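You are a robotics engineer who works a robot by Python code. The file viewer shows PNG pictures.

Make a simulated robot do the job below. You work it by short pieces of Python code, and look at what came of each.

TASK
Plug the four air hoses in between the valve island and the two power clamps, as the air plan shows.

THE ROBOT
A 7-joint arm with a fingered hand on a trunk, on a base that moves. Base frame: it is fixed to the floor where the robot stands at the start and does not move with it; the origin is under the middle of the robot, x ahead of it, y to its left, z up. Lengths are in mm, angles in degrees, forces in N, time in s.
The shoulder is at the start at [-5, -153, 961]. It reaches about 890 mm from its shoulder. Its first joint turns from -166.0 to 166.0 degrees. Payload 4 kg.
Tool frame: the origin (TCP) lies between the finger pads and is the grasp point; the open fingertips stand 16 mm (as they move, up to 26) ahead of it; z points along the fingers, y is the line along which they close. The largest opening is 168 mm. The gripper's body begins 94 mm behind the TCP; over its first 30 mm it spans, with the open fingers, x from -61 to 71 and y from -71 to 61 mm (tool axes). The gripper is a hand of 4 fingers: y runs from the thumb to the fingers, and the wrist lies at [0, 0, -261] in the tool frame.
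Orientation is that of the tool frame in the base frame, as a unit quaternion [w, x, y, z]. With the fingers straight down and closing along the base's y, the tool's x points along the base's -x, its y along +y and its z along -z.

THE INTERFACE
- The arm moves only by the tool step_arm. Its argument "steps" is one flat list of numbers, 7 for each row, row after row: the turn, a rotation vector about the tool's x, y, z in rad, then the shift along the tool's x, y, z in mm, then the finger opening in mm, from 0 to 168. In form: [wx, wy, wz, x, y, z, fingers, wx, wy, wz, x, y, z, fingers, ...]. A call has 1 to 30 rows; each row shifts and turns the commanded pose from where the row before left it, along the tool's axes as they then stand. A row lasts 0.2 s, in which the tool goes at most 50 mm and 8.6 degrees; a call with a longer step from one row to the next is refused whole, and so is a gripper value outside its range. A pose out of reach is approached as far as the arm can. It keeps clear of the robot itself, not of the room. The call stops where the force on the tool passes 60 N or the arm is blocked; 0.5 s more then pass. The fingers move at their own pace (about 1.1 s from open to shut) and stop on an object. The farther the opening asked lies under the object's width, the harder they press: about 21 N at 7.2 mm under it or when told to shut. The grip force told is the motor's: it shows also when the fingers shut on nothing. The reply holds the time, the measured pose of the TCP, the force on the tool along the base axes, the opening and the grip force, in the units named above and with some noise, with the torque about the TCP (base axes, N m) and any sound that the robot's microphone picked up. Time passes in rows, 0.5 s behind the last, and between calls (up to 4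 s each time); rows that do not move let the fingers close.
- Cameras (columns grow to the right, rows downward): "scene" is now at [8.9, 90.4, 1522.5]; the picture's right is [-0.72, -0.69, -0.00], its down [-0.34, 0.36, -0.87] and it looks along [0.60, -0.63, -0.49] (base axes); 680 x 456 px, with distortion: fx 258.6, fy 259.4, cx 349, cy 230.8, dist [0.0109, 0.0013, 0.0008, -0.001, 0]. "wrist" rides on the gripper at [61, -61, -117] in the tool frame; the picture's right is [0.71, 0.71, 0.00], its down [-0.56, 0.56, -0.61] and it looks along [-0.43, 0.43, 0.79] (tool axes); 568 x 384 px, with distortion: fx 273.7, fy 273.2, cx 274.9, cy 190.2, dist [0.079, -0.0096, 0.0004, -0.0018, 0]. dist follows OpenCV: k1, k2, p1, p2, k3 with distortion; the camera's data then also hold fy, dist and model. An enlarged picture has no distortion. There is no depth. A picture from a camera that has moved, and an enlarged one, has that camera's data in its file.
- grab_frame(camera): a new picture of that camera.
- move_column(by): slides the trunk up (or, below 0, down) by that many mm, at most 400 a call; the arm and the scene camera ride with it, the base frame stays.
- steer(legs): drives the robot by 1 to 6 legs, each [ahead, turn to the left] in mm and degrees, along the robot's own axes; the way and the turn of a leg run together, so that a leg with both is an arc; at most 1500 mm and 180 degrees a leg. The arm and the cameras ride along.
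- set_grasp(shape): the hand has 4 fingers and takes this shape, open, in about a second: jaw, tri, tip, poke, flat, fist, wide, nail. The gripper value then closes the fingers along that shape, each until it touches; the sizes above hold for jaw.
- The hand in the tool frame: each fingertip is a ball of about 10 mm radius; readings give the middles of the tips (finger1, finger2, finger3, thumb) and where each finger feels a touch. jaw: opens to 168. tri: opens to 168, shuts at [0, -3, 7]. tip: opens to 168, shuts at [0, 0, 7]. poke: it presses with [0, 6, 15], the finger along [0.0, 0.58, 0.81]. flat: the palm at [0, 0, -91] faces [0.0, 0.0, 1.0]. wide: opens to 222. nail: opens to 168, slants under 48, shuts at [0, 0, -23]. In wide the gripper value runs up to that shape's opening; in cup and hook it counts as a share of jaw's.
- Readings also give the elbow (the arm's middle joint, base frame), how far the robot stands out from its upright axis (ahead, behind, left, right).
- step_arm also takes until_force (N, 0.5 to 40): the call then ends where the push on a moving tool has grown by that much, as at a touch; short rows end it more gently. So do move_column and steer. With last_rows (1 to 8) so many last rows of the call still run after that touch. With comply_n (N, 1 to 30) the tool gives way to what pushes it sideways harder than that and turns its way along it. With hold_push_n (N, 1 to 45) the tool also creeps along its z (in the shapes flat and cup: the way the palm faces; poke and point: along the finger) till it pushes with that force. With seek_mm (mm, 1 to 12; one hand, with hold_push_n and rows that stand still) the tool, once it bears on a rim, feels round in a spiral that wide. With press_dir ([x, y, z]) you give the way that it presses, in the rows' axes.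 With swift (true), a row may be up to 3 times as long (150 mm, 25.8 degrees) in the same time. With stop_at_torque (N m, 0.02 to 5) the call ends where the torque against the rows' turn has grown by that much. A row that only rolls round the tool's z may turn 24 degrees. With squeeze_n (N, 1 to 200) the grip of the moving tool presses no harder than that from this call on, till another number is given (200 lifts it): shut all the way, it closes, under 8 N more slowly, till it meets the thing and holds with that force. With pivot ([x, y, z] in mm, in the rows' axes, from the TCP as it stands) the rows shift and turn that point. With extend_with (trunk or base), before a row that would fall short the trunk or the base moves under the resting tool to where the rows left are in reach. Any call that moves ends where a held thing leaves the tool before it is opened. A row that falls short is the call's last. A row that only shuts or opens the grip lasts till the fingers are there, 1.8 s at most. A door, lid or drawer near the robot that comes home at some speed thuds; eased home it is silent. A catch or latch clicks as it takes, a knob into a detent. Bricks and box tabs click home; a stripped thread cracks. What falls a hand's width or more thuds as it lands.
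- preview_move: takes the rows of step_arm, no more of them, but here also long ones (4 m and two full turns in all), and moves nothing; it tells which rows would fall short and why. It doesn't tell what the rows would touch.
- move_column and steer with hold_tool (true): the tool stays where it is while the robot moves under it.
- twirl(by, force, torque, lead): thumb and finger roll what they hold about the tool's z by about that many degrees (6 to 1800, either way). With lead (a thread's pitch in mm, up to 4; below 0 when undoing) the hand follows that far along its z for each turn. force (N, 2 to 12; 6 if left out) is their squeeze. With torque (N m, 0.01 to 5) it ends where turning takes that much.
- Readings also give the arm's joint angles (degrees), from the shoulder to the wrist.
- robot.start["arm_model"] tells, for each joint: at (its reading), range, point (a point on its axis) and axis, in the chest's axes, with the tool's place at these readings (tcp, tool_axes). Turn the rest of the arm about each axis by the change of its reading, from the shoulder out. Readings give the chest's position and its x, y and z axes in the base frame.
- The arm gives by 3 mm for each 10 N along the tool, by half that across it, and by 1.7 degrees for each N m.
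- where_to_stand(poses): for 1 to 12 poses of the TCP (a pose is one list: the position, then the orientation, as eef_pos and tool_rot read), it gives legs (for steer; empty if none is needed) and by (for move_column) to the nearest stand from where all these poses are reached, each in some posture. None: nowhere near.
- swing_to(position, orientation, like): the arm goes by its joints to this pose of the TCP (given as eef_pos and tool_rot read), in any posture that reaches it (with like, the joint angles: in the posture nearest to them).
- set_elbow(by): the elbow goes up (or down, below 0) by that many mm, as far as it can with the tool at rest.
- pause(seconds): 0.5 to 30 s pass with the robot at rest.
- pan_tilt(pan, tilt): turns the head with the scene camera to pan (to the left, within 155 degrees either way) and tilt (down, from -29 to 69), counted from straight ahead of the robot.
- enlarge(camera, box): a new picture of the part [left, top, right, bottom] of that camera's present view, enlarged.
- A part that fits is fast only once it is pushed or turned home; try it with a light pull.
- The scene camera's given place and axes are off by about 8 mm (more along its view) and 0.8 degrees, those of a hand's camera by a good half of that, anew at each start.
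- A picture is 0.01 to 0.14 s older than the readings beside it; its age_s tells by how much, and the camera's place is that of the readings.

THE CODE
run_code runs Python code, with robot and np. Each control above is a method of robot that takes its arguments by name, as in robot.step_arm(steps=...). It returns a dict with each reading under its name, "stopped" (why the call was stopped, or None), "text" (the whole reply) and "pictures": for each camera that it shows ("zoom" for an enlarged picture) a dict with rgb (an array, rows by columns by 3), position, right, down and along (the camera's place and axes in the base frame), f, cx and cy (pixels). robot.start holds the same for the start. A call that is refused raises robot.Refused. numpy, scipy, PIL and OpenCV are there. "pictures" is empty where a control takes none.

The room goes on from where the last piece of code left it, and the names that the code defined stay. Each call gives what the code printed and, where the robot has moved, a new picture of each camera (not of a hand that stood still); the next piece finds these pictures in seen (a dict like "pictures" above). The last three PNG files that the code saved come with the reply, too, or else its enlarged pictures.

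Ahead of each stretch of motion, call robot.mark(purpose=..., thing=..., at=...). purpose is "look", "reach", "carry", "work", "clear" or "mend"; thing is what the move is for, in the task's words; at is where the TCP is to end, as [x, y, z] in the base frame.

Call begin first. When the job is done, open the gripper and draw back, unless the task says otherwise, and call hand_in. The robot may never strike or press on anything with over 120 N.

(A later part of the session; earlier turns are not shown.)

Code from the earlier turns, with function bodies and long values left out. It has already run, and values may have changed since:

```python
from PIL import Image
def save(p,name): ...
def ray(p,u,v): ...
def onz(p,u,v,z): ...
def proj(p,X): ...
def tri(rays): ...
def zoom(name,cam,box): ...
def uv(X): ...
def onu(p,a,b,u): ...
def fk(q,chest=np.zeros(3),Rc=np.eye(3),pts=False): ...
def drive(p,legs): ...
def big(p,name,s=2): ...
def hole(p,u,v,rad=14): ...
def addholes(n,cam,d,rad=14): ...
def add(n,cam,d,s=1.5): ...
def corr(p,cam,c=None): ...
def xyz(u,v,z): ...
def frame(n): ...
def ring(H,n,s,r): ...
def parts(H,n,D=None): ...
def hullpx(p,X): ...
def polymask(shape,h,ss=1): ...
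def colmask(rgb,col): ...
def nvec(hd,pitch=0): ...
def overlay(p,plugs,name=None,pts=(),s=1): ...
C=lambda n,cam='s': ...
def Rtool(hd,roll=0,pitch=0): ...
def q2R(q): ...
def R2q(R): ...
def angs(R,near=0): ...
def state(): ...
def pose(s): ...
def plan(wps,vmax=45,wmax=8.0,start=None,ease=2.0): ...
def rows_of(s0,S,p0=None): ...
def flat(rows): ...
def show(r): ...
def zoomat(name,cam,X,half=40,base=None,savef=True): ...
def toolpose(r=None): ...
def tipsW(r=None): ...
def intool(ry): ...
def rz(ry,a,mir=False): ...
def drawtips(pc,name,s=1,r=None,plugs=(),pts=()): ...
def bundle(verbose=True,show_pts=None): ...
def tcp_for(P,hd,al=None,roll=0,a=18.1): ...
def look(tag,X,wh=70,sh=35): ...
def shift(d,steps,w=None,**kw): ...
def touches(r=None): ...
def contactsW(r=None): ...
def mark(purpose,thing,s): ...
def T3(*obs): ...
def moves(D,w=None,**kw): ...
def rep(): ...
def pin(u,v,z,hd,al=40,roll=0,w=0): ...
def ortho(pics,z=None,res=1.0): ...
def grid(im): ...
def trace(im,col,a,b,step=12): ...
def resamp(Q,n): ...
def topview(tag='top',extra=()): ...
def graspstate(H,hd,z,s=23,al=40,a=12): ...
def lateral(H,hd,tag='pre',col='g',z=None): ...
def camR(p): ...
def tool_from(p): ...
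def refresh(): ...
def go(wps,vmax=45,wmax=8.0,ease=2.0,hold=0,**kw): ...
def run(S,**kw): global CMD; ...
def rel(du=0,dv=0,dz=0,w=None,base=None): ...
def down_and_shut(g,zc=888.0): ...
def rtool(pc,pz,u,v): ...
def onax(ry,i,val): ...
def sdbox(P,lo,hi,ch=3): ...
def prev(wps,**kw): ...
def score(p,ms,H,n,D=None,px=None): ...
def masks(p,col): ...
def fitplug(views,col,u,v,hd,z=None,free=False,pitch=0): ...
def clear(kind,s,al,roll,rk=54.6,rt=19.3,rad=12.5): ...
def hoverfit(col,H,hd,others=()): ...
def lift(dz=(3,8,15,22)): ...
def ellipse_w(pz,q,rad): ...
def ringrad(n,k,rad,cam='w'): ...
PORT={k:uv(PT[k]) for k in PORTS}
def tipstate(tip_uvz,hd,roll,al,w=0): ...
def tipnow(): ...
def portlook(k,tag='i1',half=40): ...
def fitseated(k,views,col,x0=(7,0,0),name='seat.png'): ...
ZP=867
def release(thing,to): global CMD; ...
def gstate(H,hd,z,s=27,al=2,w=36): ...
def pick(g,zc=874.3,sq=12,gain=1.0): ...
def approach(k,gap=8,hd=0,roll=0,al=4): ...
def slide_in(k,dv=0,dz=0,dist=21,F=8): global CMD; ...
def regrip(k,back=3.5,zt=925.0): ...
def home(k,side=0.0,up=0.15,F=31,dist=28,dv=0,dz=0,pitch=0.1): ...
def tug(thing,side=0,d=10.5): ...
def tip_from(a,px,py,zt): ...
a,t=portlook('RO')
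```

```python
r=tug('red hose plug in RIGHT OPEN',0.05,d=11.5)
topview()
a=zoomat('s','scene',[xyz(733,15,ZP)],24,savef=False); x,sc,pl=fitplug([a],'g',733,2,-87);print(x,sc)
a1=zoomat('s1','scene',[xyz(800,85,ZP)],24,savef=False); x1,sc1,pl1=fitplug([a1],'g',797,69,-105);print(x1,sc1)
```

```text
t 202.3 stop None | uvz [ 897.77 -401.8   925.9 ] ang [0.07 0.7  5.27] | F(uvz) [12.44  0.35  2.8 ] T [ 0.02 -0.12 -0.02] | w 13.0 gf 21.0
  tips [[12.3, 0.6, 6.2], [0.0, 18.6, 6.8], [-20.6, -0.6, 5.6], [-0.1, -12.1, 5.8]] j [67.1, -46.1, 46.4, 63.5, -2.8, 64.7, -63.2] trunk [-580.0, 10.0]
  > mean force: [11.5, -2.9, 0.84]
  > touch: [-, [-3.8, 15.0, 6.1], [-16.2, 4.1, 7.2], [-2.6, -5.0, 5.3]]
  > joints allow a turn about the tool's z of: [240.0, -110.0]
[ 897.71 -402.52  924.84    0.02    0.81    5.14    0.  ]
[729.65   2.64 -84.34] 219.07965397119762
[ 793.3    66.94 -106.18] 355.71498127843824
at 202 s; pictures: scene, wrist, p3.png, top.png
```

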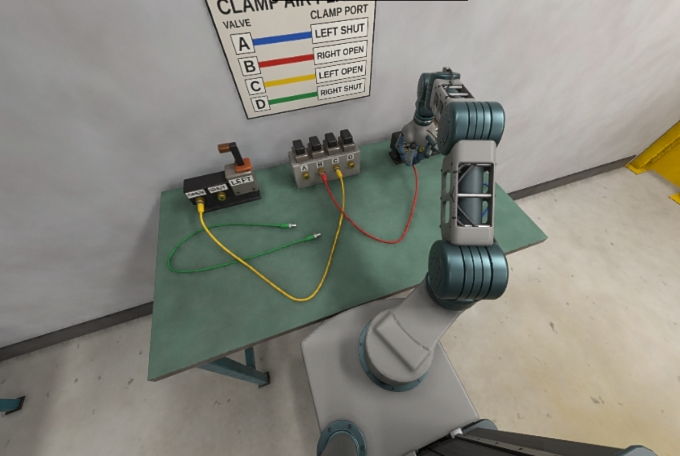

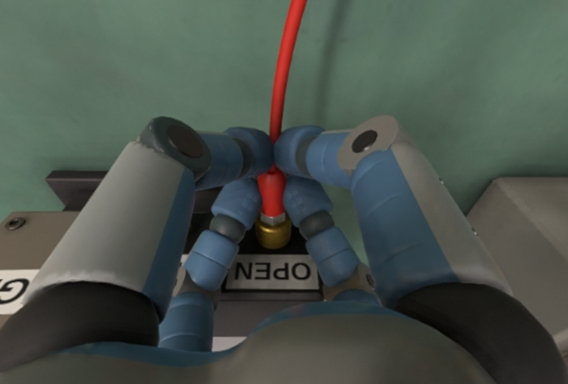

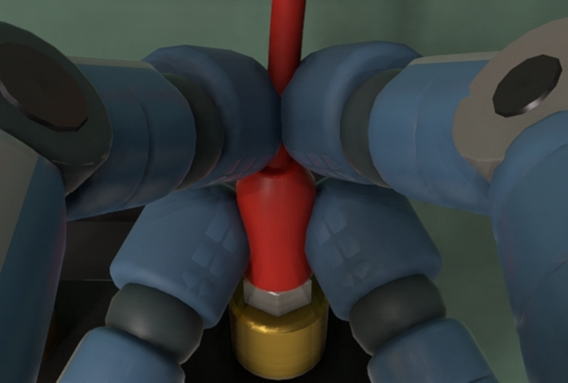

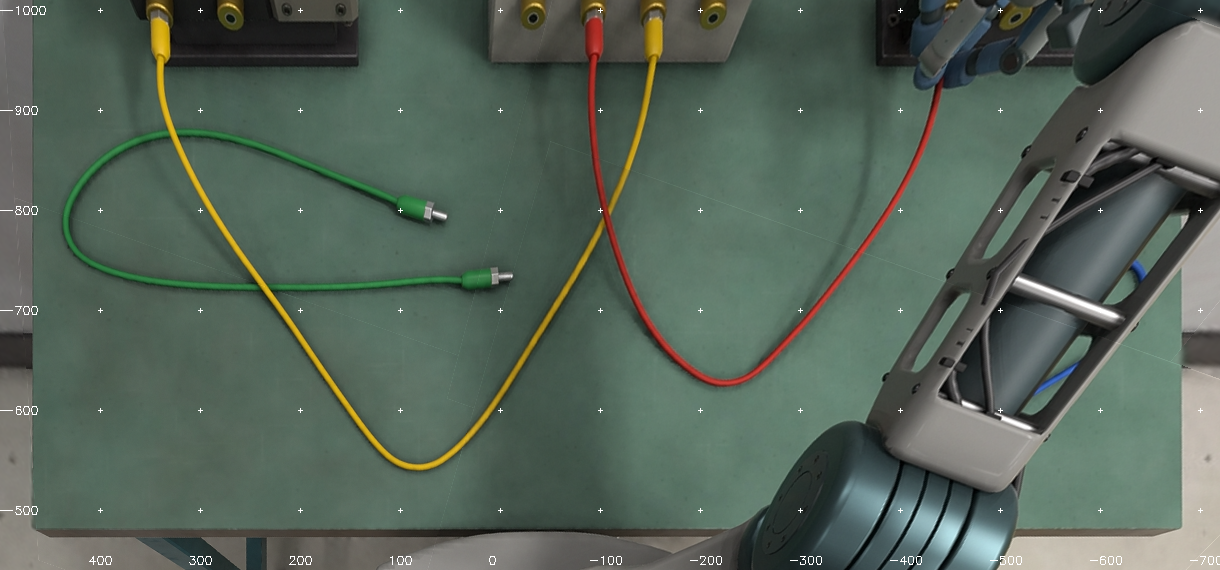

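```python
x,pl=x1,pl1
g=gstate(pl[0],x[2],903)
W=[[892,-402,955,0,0,4,38],[860,-370,975,-8,0,4,38],[820,-150,978,-50,0,3,37],[803,50,945,-98,0,2,36],g]
release('red hose plug in RIGHT OPEN',W[1])
refresh();CMD=state().copy()
prev(W)
mark('reach','green hose, first plug',[*g[:2],877])
r=go(W,vmax=45)
x,pl=hoverfit('g',pl[0],x[2])
```

```text
t 204.7 stop None | uvz [ 892.77 -400.56  931.1 ] ang [-0.51  0.45  4.86] | F(uvz) [-0.57 -0.57  0.2 ] T [-0.01 -0.   -0.01] | w 38.6 gf 0.1
  tips [[29.2, 0.1, 6.9], [-0.2, 28.9, 7.4], [-29.1, -0.4, 7.1], [-0.4, -28.9, 6.6]] j [66.9, -45.7, 45.6, 64.0, -2.7, 65.7, -63.0] trunk [-580.0, 10.0]
  > joints allow a turn about the tool's z of: [240.0, -110.0]
16 rows
every row is in reach

t 208.4 stop None | uvz [800.41  92.61 902.4 ] ang [-105.99    0.26    2.09] | F(uvz) [ 0.43 -0.82 -0.6 ] T [ 0.02 -0.01  0.01] | w 36.5 gf 0.1
  tips [[28.2, 0.5, 6.7], [-0.3, 28.3, 6.7], [-27.8, -0.1, 7.1], [-0.2, -28.6, 7.0]] j [42.0, -82.4, 35.7, 87.1, 2.0, 59.0, 99.9] trunk [-580.0, 10.0]
  > joints allow a turn about the tool's z of: [70.0, -270.0]
measured [ 800.44   93.75  902.36 -105.98    0.13    1.94   36.  ] 
fit [ 794.87   69.36 -107.72] 226
at 208 s; pictures: scene, wrist, pre.png
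```

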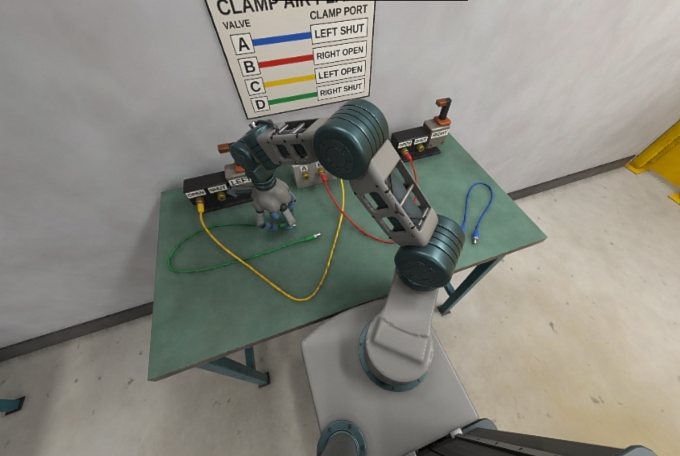

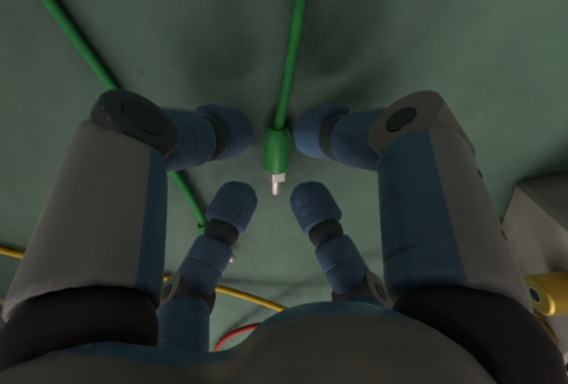

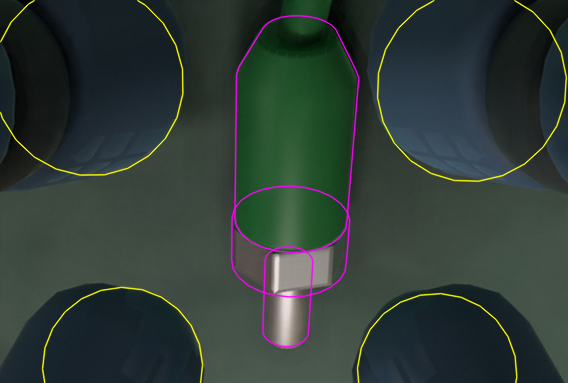

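```python
def picklift(thing,to):
    global a,t
    r=pick(gstate(pl[0],x[2],876))
    tc=touches();print(len(tc))
    if len(tc)>=4:
        mark('carry',thing,to)
        r=lift((4,10,18,25))
        t=tipnow();a=zoomat('i1','wrist',[xyz(*t)],40,savef=False)
        im=overlay(a,[],None,pts=[xyz(*t)],s=2);Image.fromarray(im).save('i1.png')
TIP=np.array([-33,34.3,13.2])
picklift('green hose, first plug to valve port D',[877,-191,930])
```

```text
t 211.3 stop None | uvz [802.79  99.15 879.9 ] ang [-107.04    0.07    1.38] | F(uvz) [ 0.02  5.29 10.9 ] T [ 0.18 -0.13  0.02] | w 13.9 gf 8.2
  tips [[13.9, -0.1, 7.7], [0.4, 23.1, 5.7], [-23.0, -0.2, 6.7], [-0.4, -16.0, 8.0]] j [41.7, -82.0, 38.5, 87.5, 1.2, 55.0, 101.6] trunk [-580.0, 10.0]
  > mean force: [0.03, 2.83, 9.79]
  > touch: [[14.2, -5.8, 18.9], -, [-15.7, 4.5, 10.3], -]
  > joints allow a turn about the tool's z of: [70.0, -270.0]
  tipsW [array([814.95, 105.58, 871.95]), array([813.93,  78.81, 874.57]), array([782.32,  88.4 , 873.61]), array([794.87, 112.91, 871.65])]
  touchW [array([812.45, 110.5 , 860.66]), None, array([790.95,  87.59, 869.96]), None]
4
t 212.5 stop None | uvz [800.48  96.56 898.2 ] ang [-107.38    0.21    1.93] | F(uvz) [ 0.15 -0.17 -0.6 ] T [ 0.01 -0.01  0.01] | w 13.9 gf 8.0
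  tips [[12.9, 0.2, 7.6], [-0.1, 20.3, 4.6], [-19.9, 0.4, 5.7], [-0.6, -14.1, 7.8]] j [41.0, -81.5, 36.1, 87.4, 1.8, 58.3, 101.5] trunk [-580.0, 10.0]
  > touch: [[5.1, -1.2, 7.4], [-4.9, 15.6, 6.2], [-14.8, 3.8, 7.8], [-2.4, -5.2, 8.5]]
  > joints allow a turn about the tool's z of: [70.0, -270.0]
  tipsW [array([811.9 , 102.12, 890.27]), array([809.74,  78.39, 894.04]), array([782.96,  86.82, 893.04]), array([793.31, 108.53, 890.12])]
  touchW [array([804.34,  99.76, 890.64]), array([803.29,  80.28, 892.46]), array([789.03,  86.1 , 890.88]), array([795.83,  99.79, 889.66])]
at 213 s; pictures: scene, wrist, p1.png, p2.png, i1.png
```

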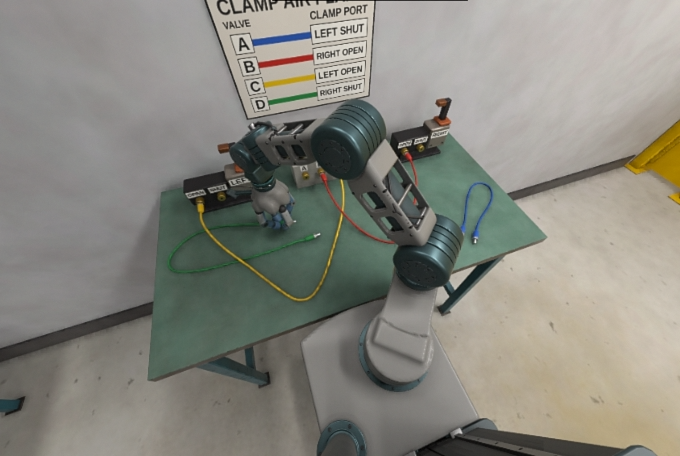

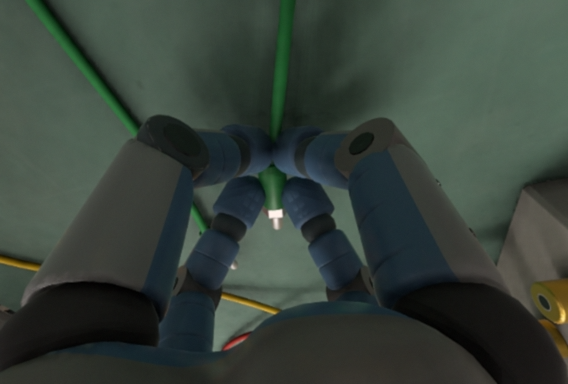

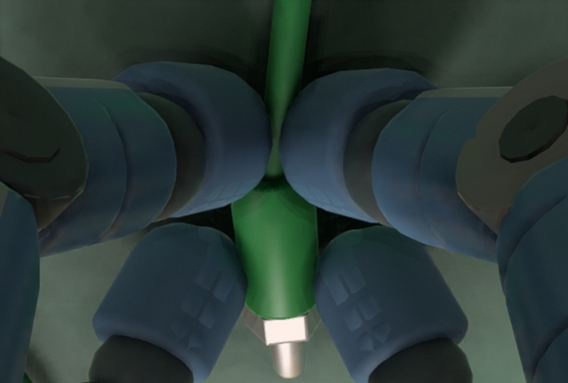

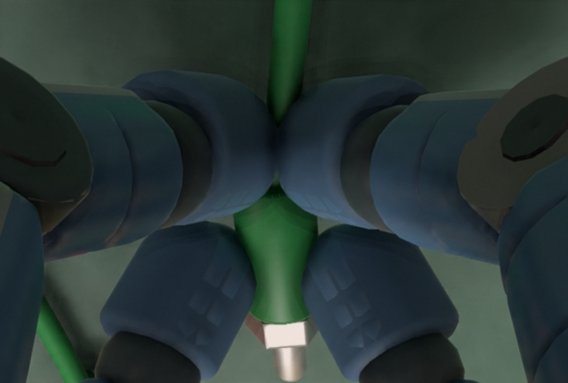

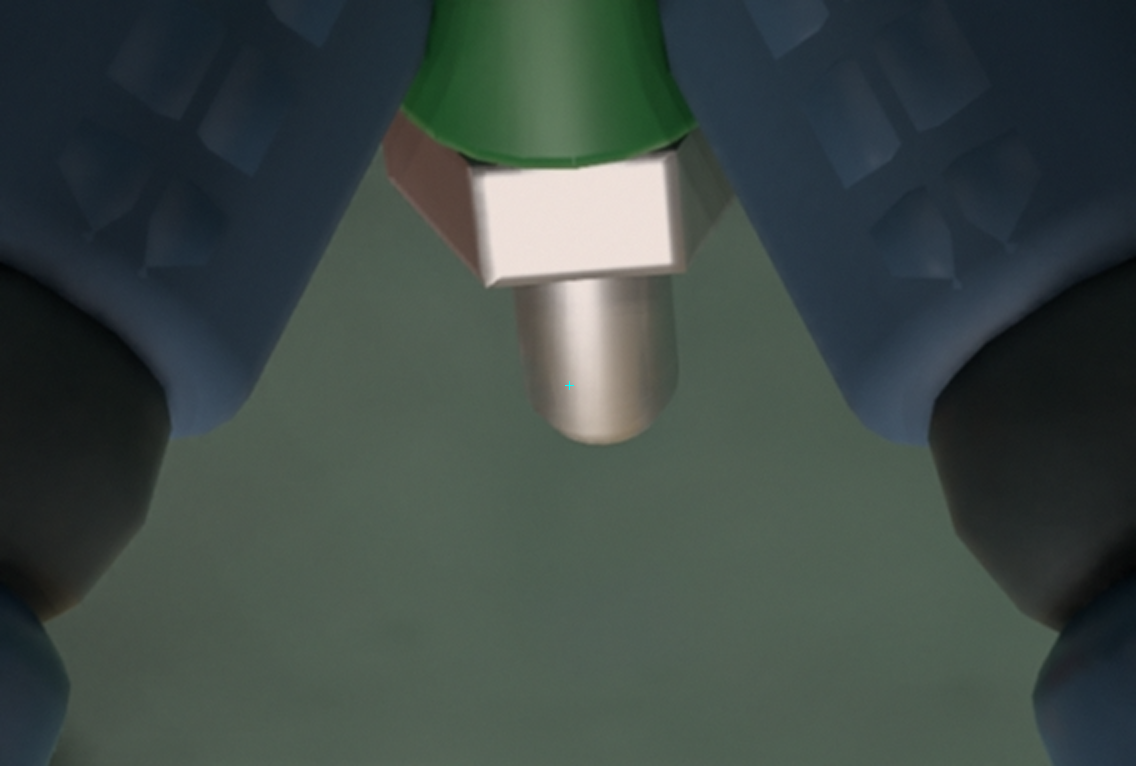

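```python
TIP=tip_from(a,602/2,399/2,13.5);print(TIP,np.hypot(*TIP[:2]))
g=approach('D',gap=9,hd=-2,roll=0,al=4);g[2]+=0.8
W=[[808,40,940,-98,0,3,0],[822,-70,968,-68,0,4,0],[838,-165,962,-28,0,4,0],[856,-190,938,-5,0,4,0],g]
prev(W,vmax=28,wmax=7)
mark('carry','green hose, first plug to valve port D',g)
r=go(W,vmax=28,wmax=7,hold=2)
a,t=portlook('D')
```

```text
[-32.77  36.32  13.5 ] 48.92072052080526
19 rows
every row is in reach

t 217.0 stop None | uvz [ 872.6  -189.53  927.9 ] ang [-1.91 -0.23  4.31] | F(uvz) [-0.02  0.82 -0.3 ] T [-0.   -0.02 -0.03] | w 13.8 gf 8.5
  tips [[12.1, 0.4, 6.9], [-0.5, 18.6, 5.1], [-19.9, 0.4, 5.7], [-0.6, -14.1, 7.8]] j [63.0, -67.0, 32.4, 87.8, 0.5, 55.6, -39.3] trunk [-580.0, 10.0]
  > mean force: [-0.23, 0.37, -0.41]
  > touch: [[5.1, -1.1, 8.1], [-5.2, 15.1, 7.1], [-14.8, 3.7, 7.9], [-1.2, -6.3, 8.7]]
  > joints allow a turn about the tool's z of: [210.0, -130.0]
state [ 872.21 -189.77  928.23   -1.98   -0.18    4.06    0.  ] cmd [ 874.31 -191.56  929.46   -2.      0.      4.      0.  ] 
tip [ 921.96 -188.93  918.23] port-tip [11.09 -1.85  0.37]
at 217 s; pictures: scene, wrist, i1.png
```

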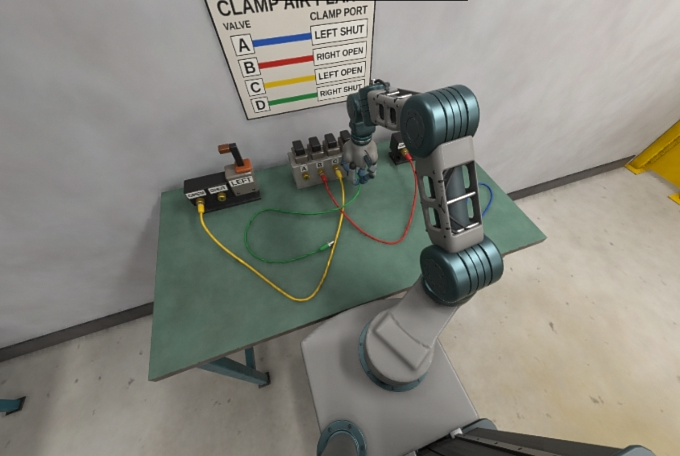

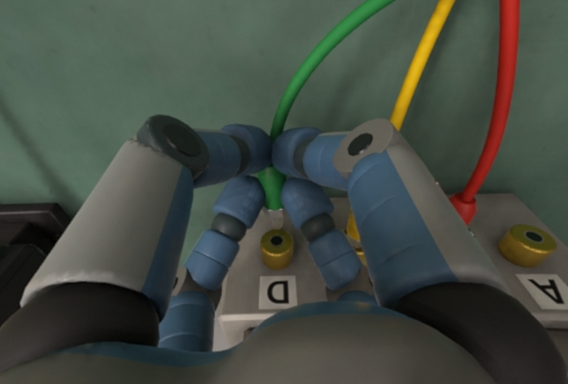

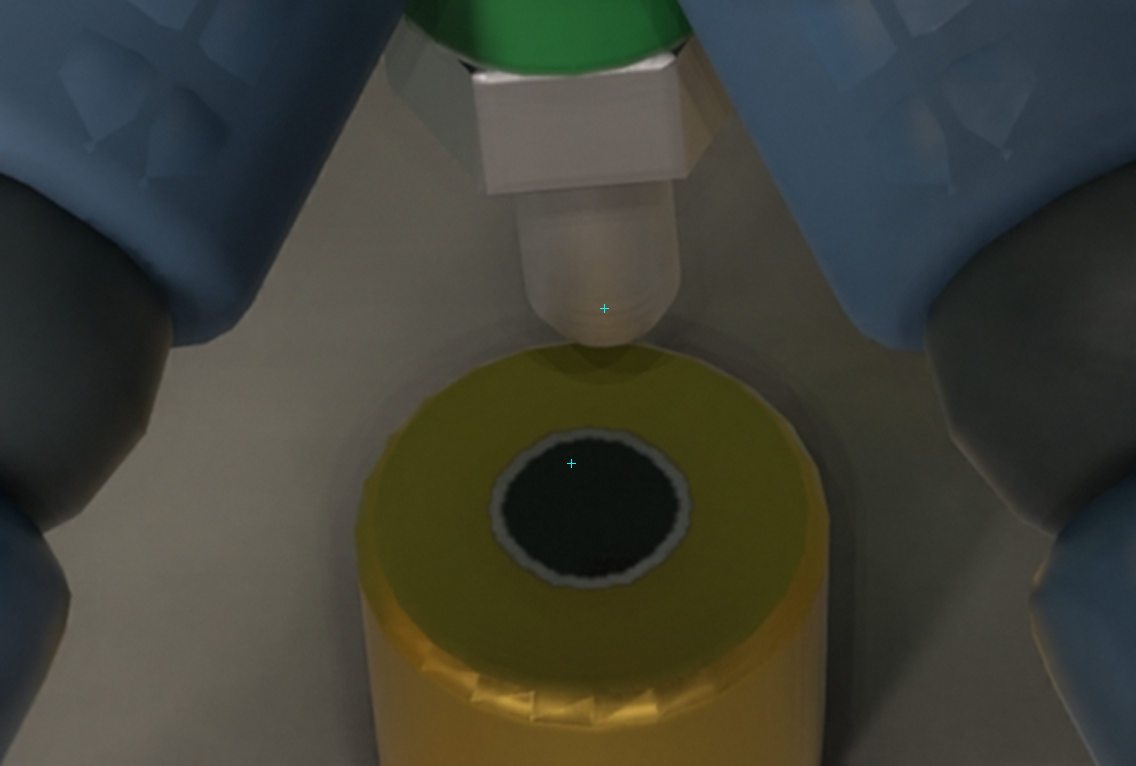

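```python
mark('work','green hose plug into valve port D',[897,-191,928])
r=run([rel(du=3,dv=-.5,dz=.9),rel(du=6,dv=-.8,dz=1.6)]+[rel(du=d,dv=-.8,dz=1.6) for d in np.arange(8,32,2.0)],until_force=9);rep()
a,t=portlook('D')
```

```text
t 220.0 stop stopped in row 12: the force on the tool changed by as much as was asked; the commanded pose now lies on the row's line, as far along as the tool got | uvz [ 893.44 -191.15  931.6 ] ang [-1.81 -0.06  3.56] | F(uvz) [-3.51 -0.43  0.1 ] T [-0.02  0.04 -0.03] | w 13.8 gf 12.5
  tips [[12.1, 0.4, 6.9], [-0.5, 18.6, 5.1], [-19.0, 0.2, 4.7], [-0.6, -14.1, 7.8]] j [59.3, -62.3, 34.6, 82.2, 0.3, 59.5, -40.1] trunk [-577.0, 13.0]
  > touch: [[4.4, -0.8, 8.4], [-5.9, 14.2, 7.0], [-15.3, 3.5, 6.7], [-0.6, -6.2, 7.9]]
  > joints allow a turn about the tool's z of: [210.0, -130.0]
  > stopped in row 12: the force on the tool changed by as much as was asked; the commanded pose now lies on the row's line, as far along as the tool got
  tipsW [array([ 885.9 , -182.07,  924.21]), array([ 907.64, -178.79,  927.36]), array([ 906.86, -204.87,  927.74]), array([ 884.08, -201.25,  923.21])]
  touchW [array([ 890.38, -188.5 ,  922.99]), array([ 908.24, -185.74,  925.5 ]), array([ 906.86, -199.92,  925.73]), array([ 889.83, -195.84,  923.46])]
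state [ 892.93 -190.36  930.07   -1.88   -0.13    3.59    0.  ] cmd [ 893.44 -191.15  931.6    -1.81   -0.06    3.56    0.  ] 
tip [ 942.6  -189.44  919.66] port-tip [-9.55 -1.34 -1.06]
at 220 s; pictures: scene, wrist, i1.png
```

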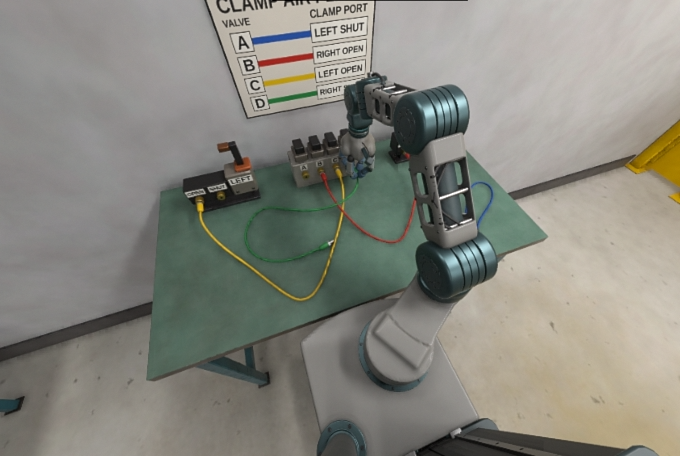

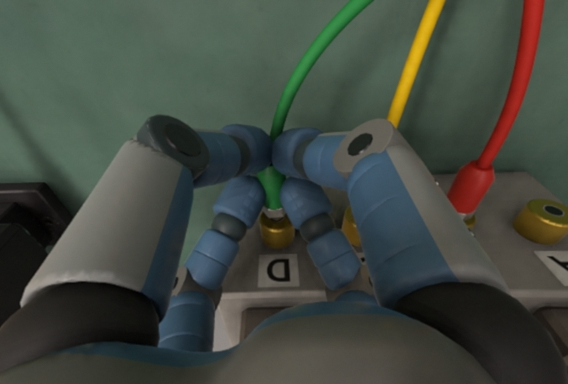

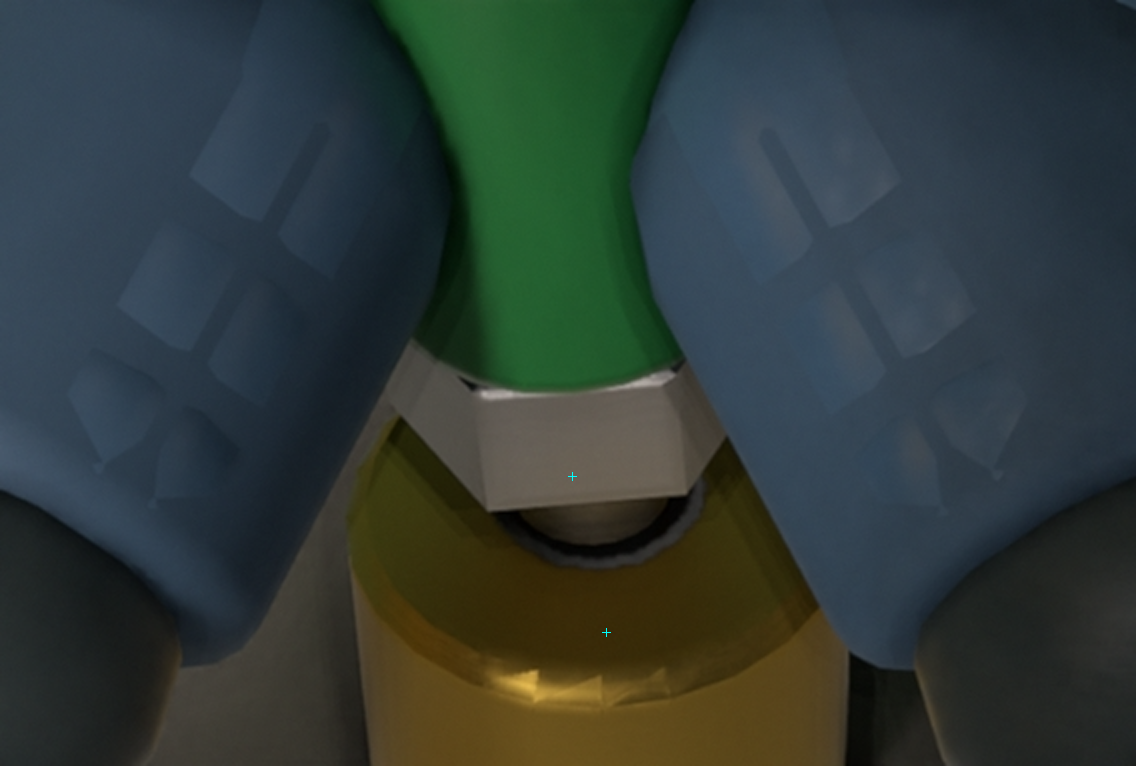

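```python
def regrip(k,back=3.5,zt=925.0,dv=0,dh=0):
    z=state()[2];b=CMD.copy();dz=zt+(PORT[k][2]-918.6)-z
    S=[rel(base=b,du=-back,w=30),rel(base=b,du=-back,dz=dz,dv=dv,w=30),rel(base=b,du=-back,dz=dz,dv=dv,w=30)]+[rel(base=b,du=-back,dz=dz,dv=dv,w=0) for i in range(6)]
    for s in S[1:]: s[3]+=dh
    r=run(S,squeeze_n=200);rep()
    refresh();print(state());zoom('p1','wrist',[205,110,345,250]);return r
r=regrip('D',back=1.0,zt=925.5,dv=.6,dh=1.5)
```

```text
t 223.3 stop None | uvz [ 892.54 -189.33  924.2 ] ang [-0.58 -0.21  3.73] | F(uvz) [-3.31  0.35 -0.5 ] T [ 0.02  0.05 -0.06] | w 11.2 gf 21.5
  tips [[14.8, -0.9, 7.9], [-0.4, 22.3, 6.4], [-19.5, -0.4, 5.9], [-0.2, -11.0, 6.1]] j [59.5, -62.5, 35.1, 82.7, 0.1, 58.6, -41.4] trunk [-577.0, 13.0]
  > mean force: [-1.67, 0.53, 0.07]
  > touch: [-, [-4.3, 17.3, 5.8], [-14.2, 4.3, 3.9], [-0.7, -3.3, 5.9]]
  > joints allow a turn about the tool's z of: [220.0, -130.0]
  tipsW [array([ 882.07, -179.36,  915.63]), array([ 909.12, -173.98,  918.91]), array([ 906.26, -203.52,  919.14]), array([ 885.24, -197.15,  917.59])]
  touchW [None, array([ 908.25, -180.27,  919.44]), array([ 905.78, -196.45,  921.13]), array([ 891.06, -192.12,  918.18])]
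[ 891.19 -190.9   924.52   -0.53   -0.21    3.44    0.  ]
at 224 s; pictures: scene, wrist, p1.png
```

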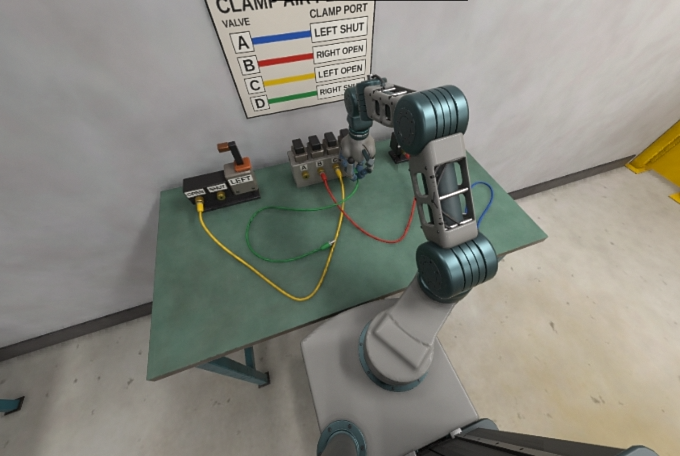

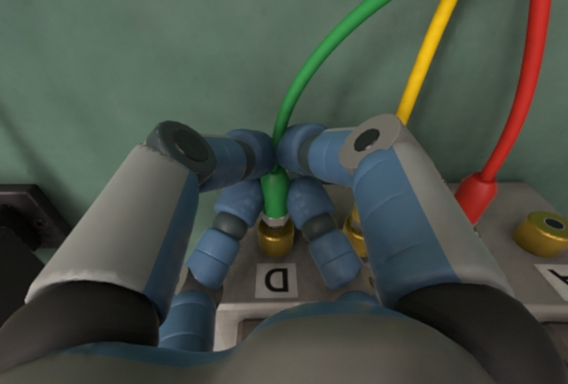

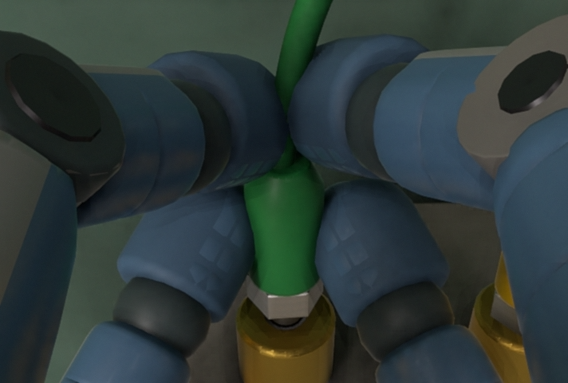

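```python
r=home('D',side=0.0,up=0.15,F=36,dist=32,dz=0.7)
```

```text
t 226.5 stop stopped in row 12: the force on the tool changed by as much as was asked; the commanded pose now lies on the row's line, as far along as the tool got | uvz [ 900.57 -189.54  924.9 ] ang [-0.06 -0.03  3.45] | F(uvz) [-12.29   0.62   2.5 ] T [-0.02  0.06 -0.01] | w 11.2 gf 20.1
  tips [[14.8, -0.9, 7.9], [-0.4, 22.3, 6.4], [-18.1, 0.3, 4.6], [-0.2, -11.0, 6.1]] j [57.8, -60.5, 36.1, 81.2, 0.3, 59.5, -42.4] trunk [-577.0, 13.0]
  > touch: [[7.2, -0.7, 5.9], [-3.9, 17.1, 4.3], [-13.6, 4.0, 4.3], [-0.4, -3.8, 6.0]]
  > joints allow a turn about the tool's z of: [220.0, -130.0]
  > heard: snap
  > stopped in row 12: the force on the tool changed by as much as was asked; the commanded pose now lies on the row's line, as far along as the tool got
  tipsW [array([ 889.97, -179.7 ,  916.35]), array([ 916.99, -174.07,  919.48]), array([ 913.82, -202.14,  921.08]), array([ 893.31, -197.45,  918.35])]
  touchW [array([ 895.35, -184.94,  918.68]), array([ 915.66, -180.22,  921.51]), array([ 913.25, -196.34,  921.35]), array([ 898.53, -192.51,  918.76])]
[ 898.98 -192.11  924.7    -0.02    0.04    3.23    0.  ]
at 227 s; pictures: scene, wrist, p2.png
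```

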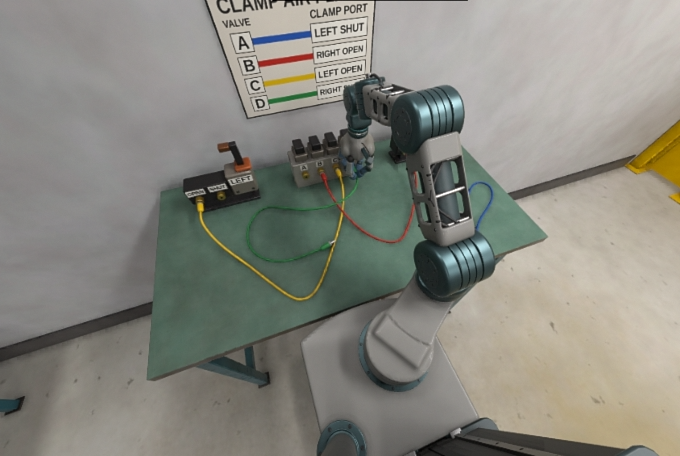

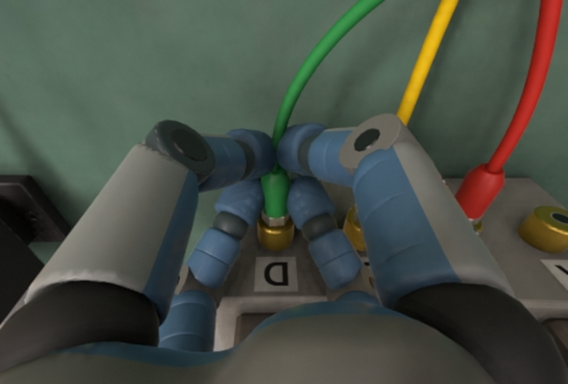

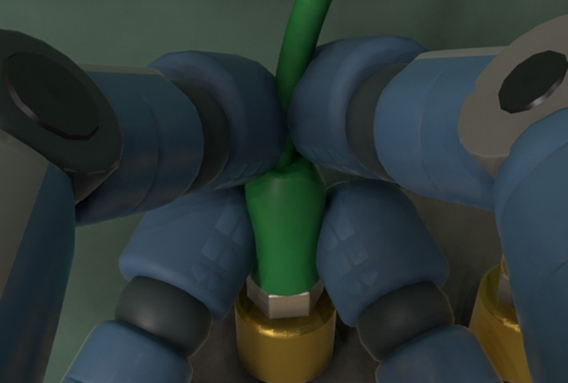

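```python
r=tug('green hose plug in valve port D',0,d=11)
topview()
a=zoomat('s','scene',[xyz(690,-20,ZP)],34,savef=False); x,sc,pl=fitplug([a],'g',700,-35,-70);print(x,sc)
overlay(a,[pl],'s.png',s=2)
```

```text
t 227.6 stop None | uvz [ 897.68 -190.74  924.7 ] ang [-0.21  0.06  4.25] | F(uvz) [ 8.21 -0.48  1.6 ] T [-0.02  0.03 -0.1 ] | w 11.2 gf 20.3
  tips [[14.8, -0.9, 7.9], [-0.4, 22.3, 6.4], [-17.6, -0.9, 6.9], [0.0, -9.4, 6.2]] j [58.7, -61.8, 34.9, 83.0, 0.5, 57.8, -42.0] trunk [-577.0, 13.0]
  > mean force: [6.65, -2.97, 0.94]
  > touch: [-, [-4.0, 17.4, 5.4], [-13.5, 3.8, 4.6], [-1.5, -4.2, 6.3]]
  > joints allow a turn about the tool's z of: [220.0, -130.0]
[ 897.71 -191.93  924.27   -0.19    0.04    4.08    0.  ]
[684.87 -32.36 -73.22] 256.1737770158407
at 228 s; pictures: scene, wrist, p3.png, top.png, s.png
```

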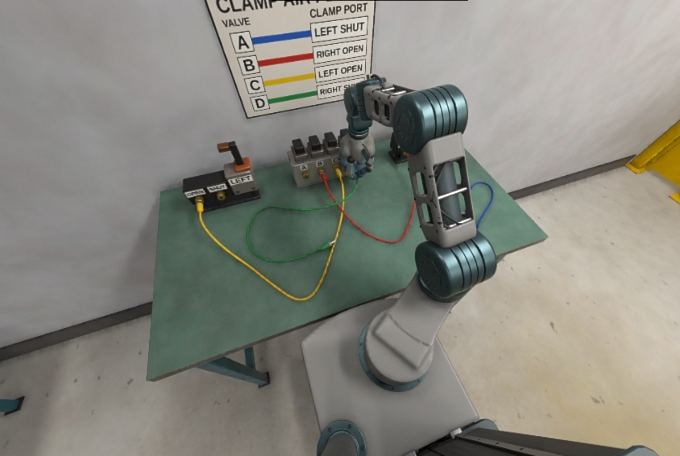

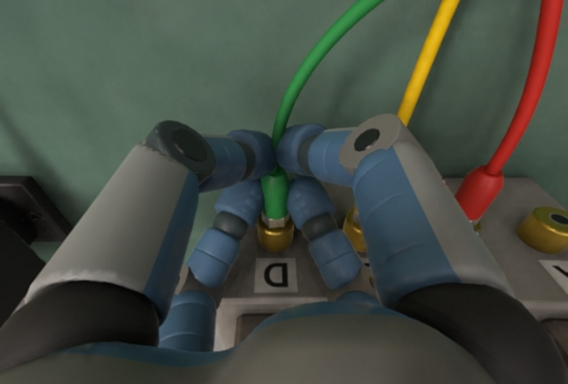

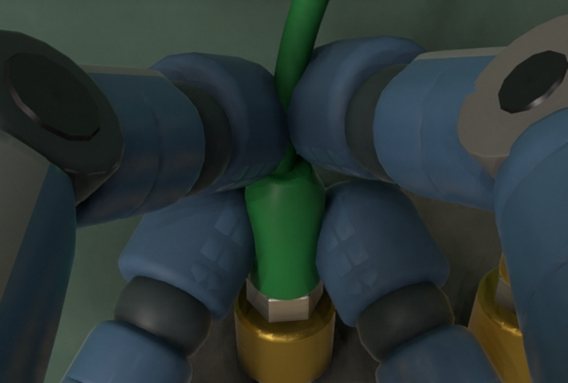

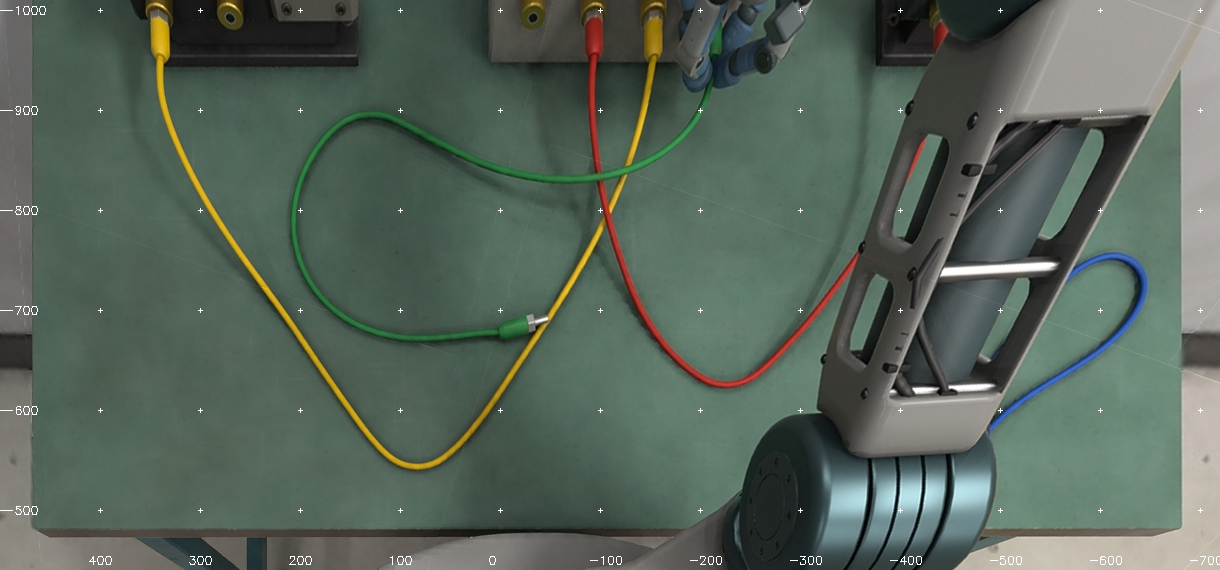

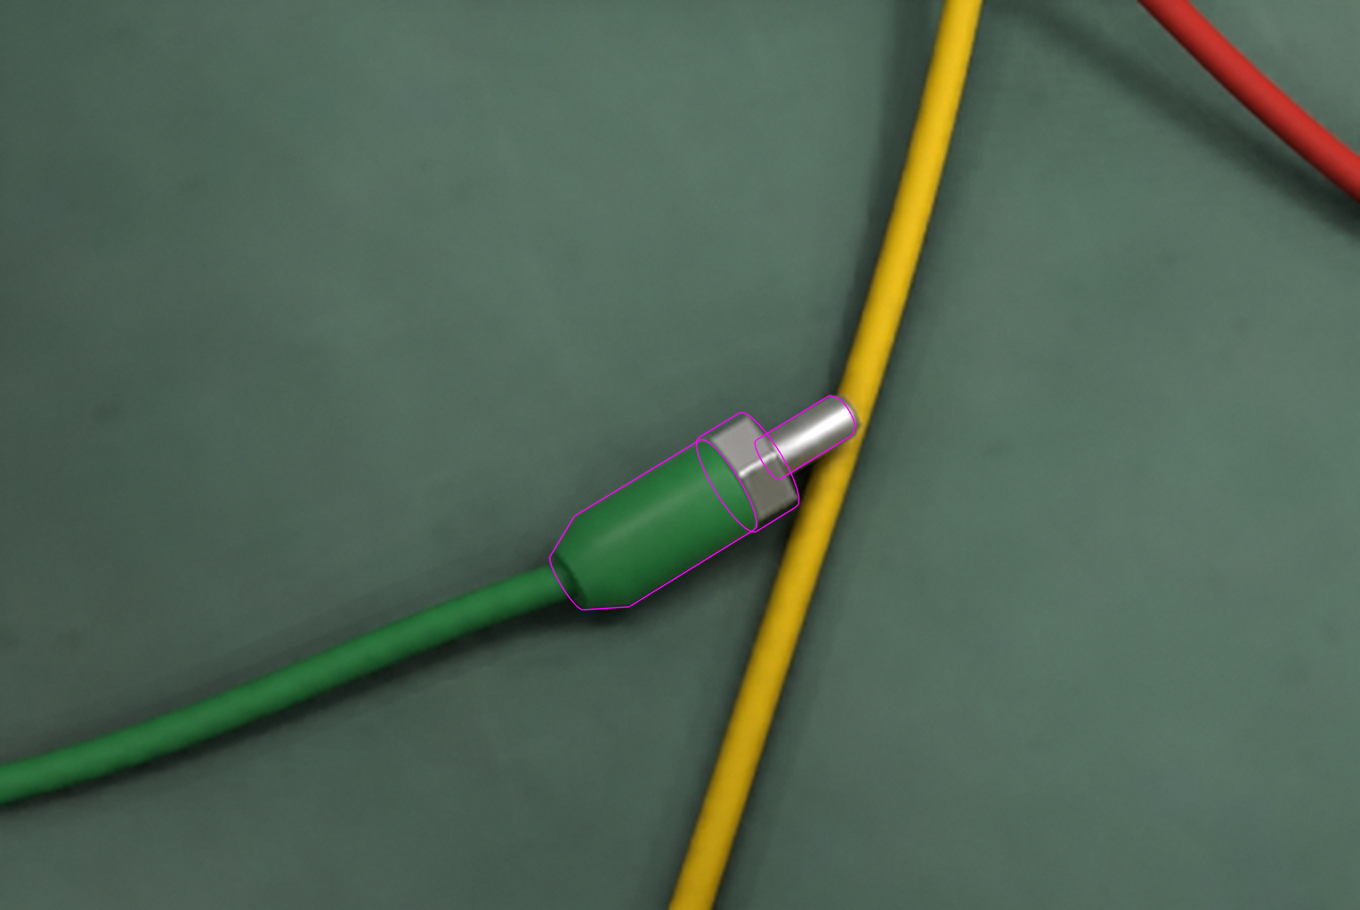

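```python
Y=np.array([uv(onz(a,px/2,py/2,863))[:2] for px,py in [(962,10),(905,240),(865,380),(818,520),(765,690),(697,890)]])
print(Y)
def ydist(P):
    best=None
    for A_,B_ in zip(Y[:-1],Y[1:]):
        d=B_-A_;f=np.clip((P-A_)@d/(d@d),0,1);q=A_+f*d;s=np.sign(np.cross(np.r_[d,0],np.r_[P-A_,0])[2])
        c=np.linalg.norm(P-q)
        if best is None or c<abs(best): best=s*c
    return -best
n=uv(nvec(x[2]))[:2];rt=np.array([n[1],-n[0]]);H=x[:2]
print('H',ydist(H),'rear',ydist(H-30*n))
for s in (27,32,38,44):
    print(s,[round(ydist(H-s*n+rr*.707*(n+rt)),1) for rr in (28,25,23,20)])
xf,scf,plf=fitplug([a],'g',x[0],x[1],x[2],free=True);print(xf,scf)
```

```text
[[758.71 -88.6 ]
 [718.81 -65.64]
 [695.96 -51.55]
 [674.28 -36.96]
 [648.76 -20.49]
 [620.36  -1.21]]
H 9.726794017199506 rear 29.041976284239137
27 [np.float64(-0.8), np.float64(2.2), np.float64(4.2), np.float64(7.2)]
32 [np.float64(2.4), np.float64(5.4), np.float64(7.4), np.float64(10.4)]
38 [np.float64(6.3), np.float64(9.3), np.float64(11.3), np.float64(14.3)]
44 [np.float64(10.2), np.float64(13.2), np.float64(15.2), np.float64(18.2)]
[708.5  -37.37 -74.5  827.89   2.32] 278.64892561359903
at 228 s; pictures: none, as the robot has not moved
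```

```python
g=gstate(pl[0],x[2],903,s=38,w=30)
W=[[893,-191,955,0,0,4,38],[860,-175,975,-8,0,4,37],[760,-70,968,-45,0,3,33],[684,-4,932,-71,0,2,30],g]
release('green hose plug in valve port D',W[1])
refresh();CMD=state().copy()
prev(W)
mark('reach','green hose, second plug',[*g[:2],877])
r=go(W,vmax=45)
x,pl=hoverfit('g',pl[0],x[2])
```

```text
t 229.9 stop None | uvz [ 891.94 -191.35  929.4 ] ang [-0.22 -0.06  3.81] | F(uvz) [-0.92 -0.04  0.1 ] T [ 0.01 -0.02  0.  ] | w 38.4 gf 0.0
  tips [[29.4, 0.4, 7.0], [0.6, 29.4, 7.0], [-28.4, -0.2, 7.7], [0.0, -28.8, 7.3]] j [58.8, -61.7, 34.0, 83.5, 0.1, 58.8, -41.8] trunk [-577.0, 13.0]
  > joints allow a turn about the tool's z of: [220.0, -130.0]
12 rows
every row is in reach

t 232.8 stop None | uvz [670.81   3.26 901.7 ] ang [-72.76   0.08   2.  ] | F(uvz) [-0.7   1.05  0.4 ] T [-0.01 -0.04 -0.01] | w 29.8 gf 0.0
  tips [[24.8, 0.0, 7.2], [-0.4, 24.7, 7.3], [-23.8, -0.4, 6.9], [-0.1, -25.1, 6.5]] j [55.9, -100.1, 14.0, 122.2, 2.5, 44.7, 70.3] trunk [-585.0, 5.0]
  > joints allow a turn about the tool's z of: [100.0, -240.0]
measured [670.32   3.3  902.08 -72.77   0.2    1.89  30.  ] 
fit [684.7  -31.91 -75.15] 213
at 233 s; pictures: scene, wrist, pre.png
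```

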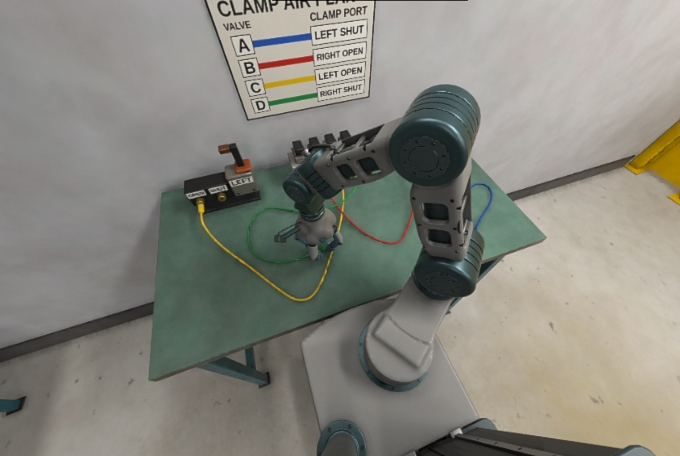

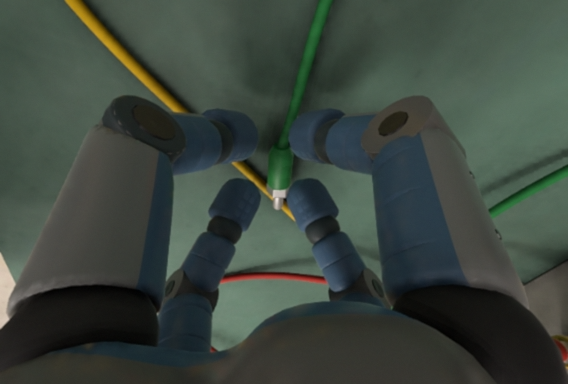

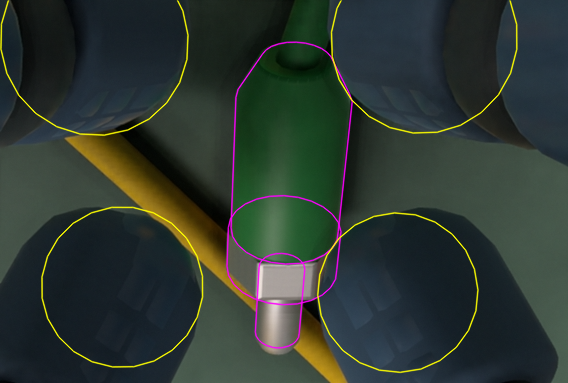

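```python
off=(state()-CMD)[:3];print(off)
hd=-75.5
def gs(s,z,w=30):
    g=gstate(pl[0],hd,z,s=s,w=w);g[:2]-=off[:2];g[2]-=off[2]*.5;return g
s0=CMD+(gs(39,897)-CMD)*.75;s0[2]=897
S=[s0,gs(39,888),gs(38.5,880.5),gs(36,876.5),gs(33,874.6),gs(33,874.6)]+[gs(33,874.6,0)]*6
r=run(S,squeeze_n=12);rep();zoom('p1','wrist',[205,100,345,230])
```

```text
[-3.51 -0.95 -0.92]
t 235.7 stop None | uvz [679.83   2.07 879.7 ] ang [-75.14  -0.87   1.5 ] | F(uvz) [ 0.9   3.97 11.9 ] T [ 0.21 -0.08  0.02] | w 10.3 gf 5.9
  tips [[14.8, -0.6, 8.3], [0.2, 18.3, 4.6], [-17.3, -0.1, 4.0], [-0.1, -10.8, 7.0]] j [56.0, -98.8, 17.8, 122.6, 2.1, 39.5, 71.8] trunk [-585.0, 5.0]
  > mean force: [1.43, 4.22, 11.98]
  > touch: [[15.4, -6.2, 19.0], [-5.1, 14.5, 7.7], [-12.6, 3.4, 7.7], [-1.0, -3.8, 8.9]]
  > joints allow a turn about the tool's z of: [100.0, -240.0]
  tipsW [array([686.92,  14.99, 871.27]), array([695.85,  -7.03, 875.64]), array([671.15, -12.93, 875.83]), array([670.6 ,   7.25, 872.39])]
  touchW [array([682.61,  18.09, 860.41]), array([689.97,  -9.78, 872.47]), array([676.61, -10.7 , 872.2 ]), array([676.24,   2.92, 870.7 ])]
at 236 s; pictures: scene, wrist, p1.png
```

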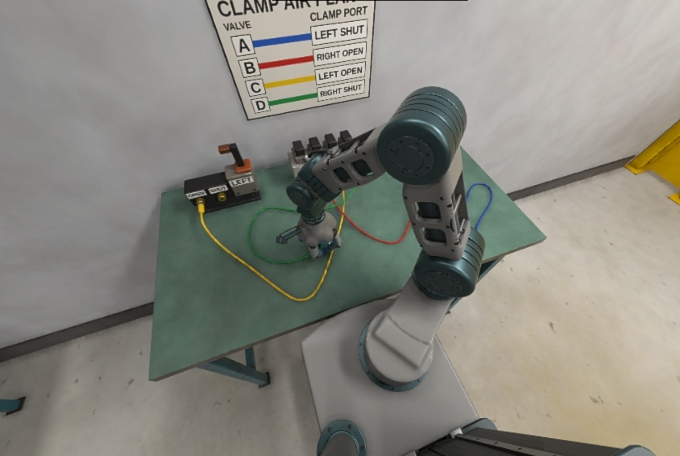

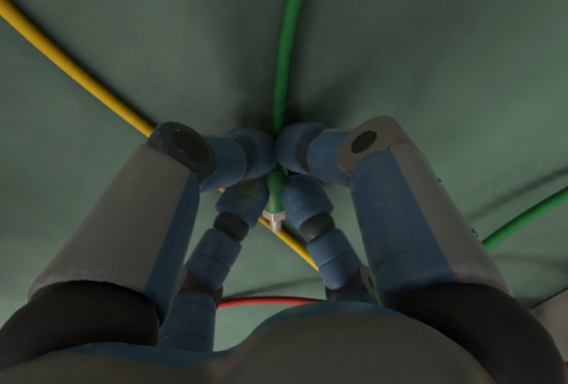

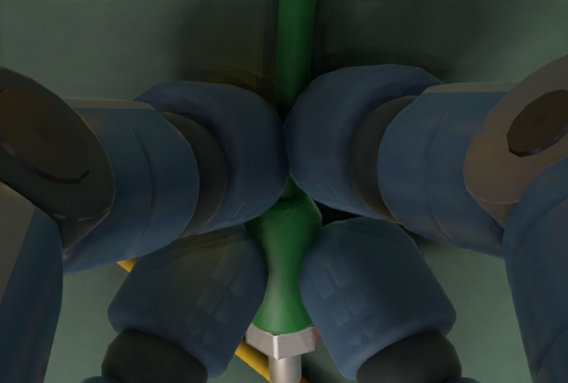

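```python
mark('mend','green hose, second plug: deeper grip',[679,0,877])
refresh();print(state(),CMD)
b=CMD.copy();b[5]=-0.5;b[4]=0.5;b[:2]+=1.5*uv(nvec(hd))[:2]
r=run([rel(base=b,dz=1.5,w=31),rel(base=b,dz=1.0,w=31),rel(base=b,dz=.6,w=31)]+[rel(base=b,dz=.6,w=0)]*6,squeeze_n=12);rep();zoom('p1','wrist',[205,100,345,230])
```

```text
[680.62   4.04 877.39 -75.14  -0.79   1.31   0.  ] [679.89   1.23 875.06 -75.5    0.     2.     0.  ]
t 238.2 stop None | uvz [680.54   1.74 879.4 ] ang [-74.98  -0.22  -0.96] | F(uvz) [-0.98  4.4  11.  ] T [ 0.16 -0.07  0.04] | w 8.8 gf 12.2
  tips [[14.5, -0.1, 7.9], [-0.2, 20.2, 5.0], [-19.1, 0.4, 4.6], [0.3, -13.0, 7.2]] j [57.2, -97.0, 18.0, 122.4, -1.1, 39.1, 70.6] trunk [-585.0, 5.0]
  > mean force: [-0.59, 1.48, 10.02]
  > touch: [[14.9, 4.8, 19.4], [-4.8, 14.6, 6.9], [-13.7, 5.2, 7.2], [-3.3, -10.7, 17.1]]
  > joints allow a turn about the tool's z of: [100.0, -240.0]
  tipsW [array([687.7 ,  14.49, 871.71]), array([697.94,  -8.43, 874.21]), array([671.34, -14.92, 874.52]), array([669.43,   8.62, 872.32])]
  touchW [array([692.13,  12.59, 860.18]), array([690.79,  -9.59, 872.3 ]), array([678.2 , -12.59, 871.95]), array([669.62,   4.53, 862.35])]
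at 238 s; pictures: scene, wrist, p1.png
```

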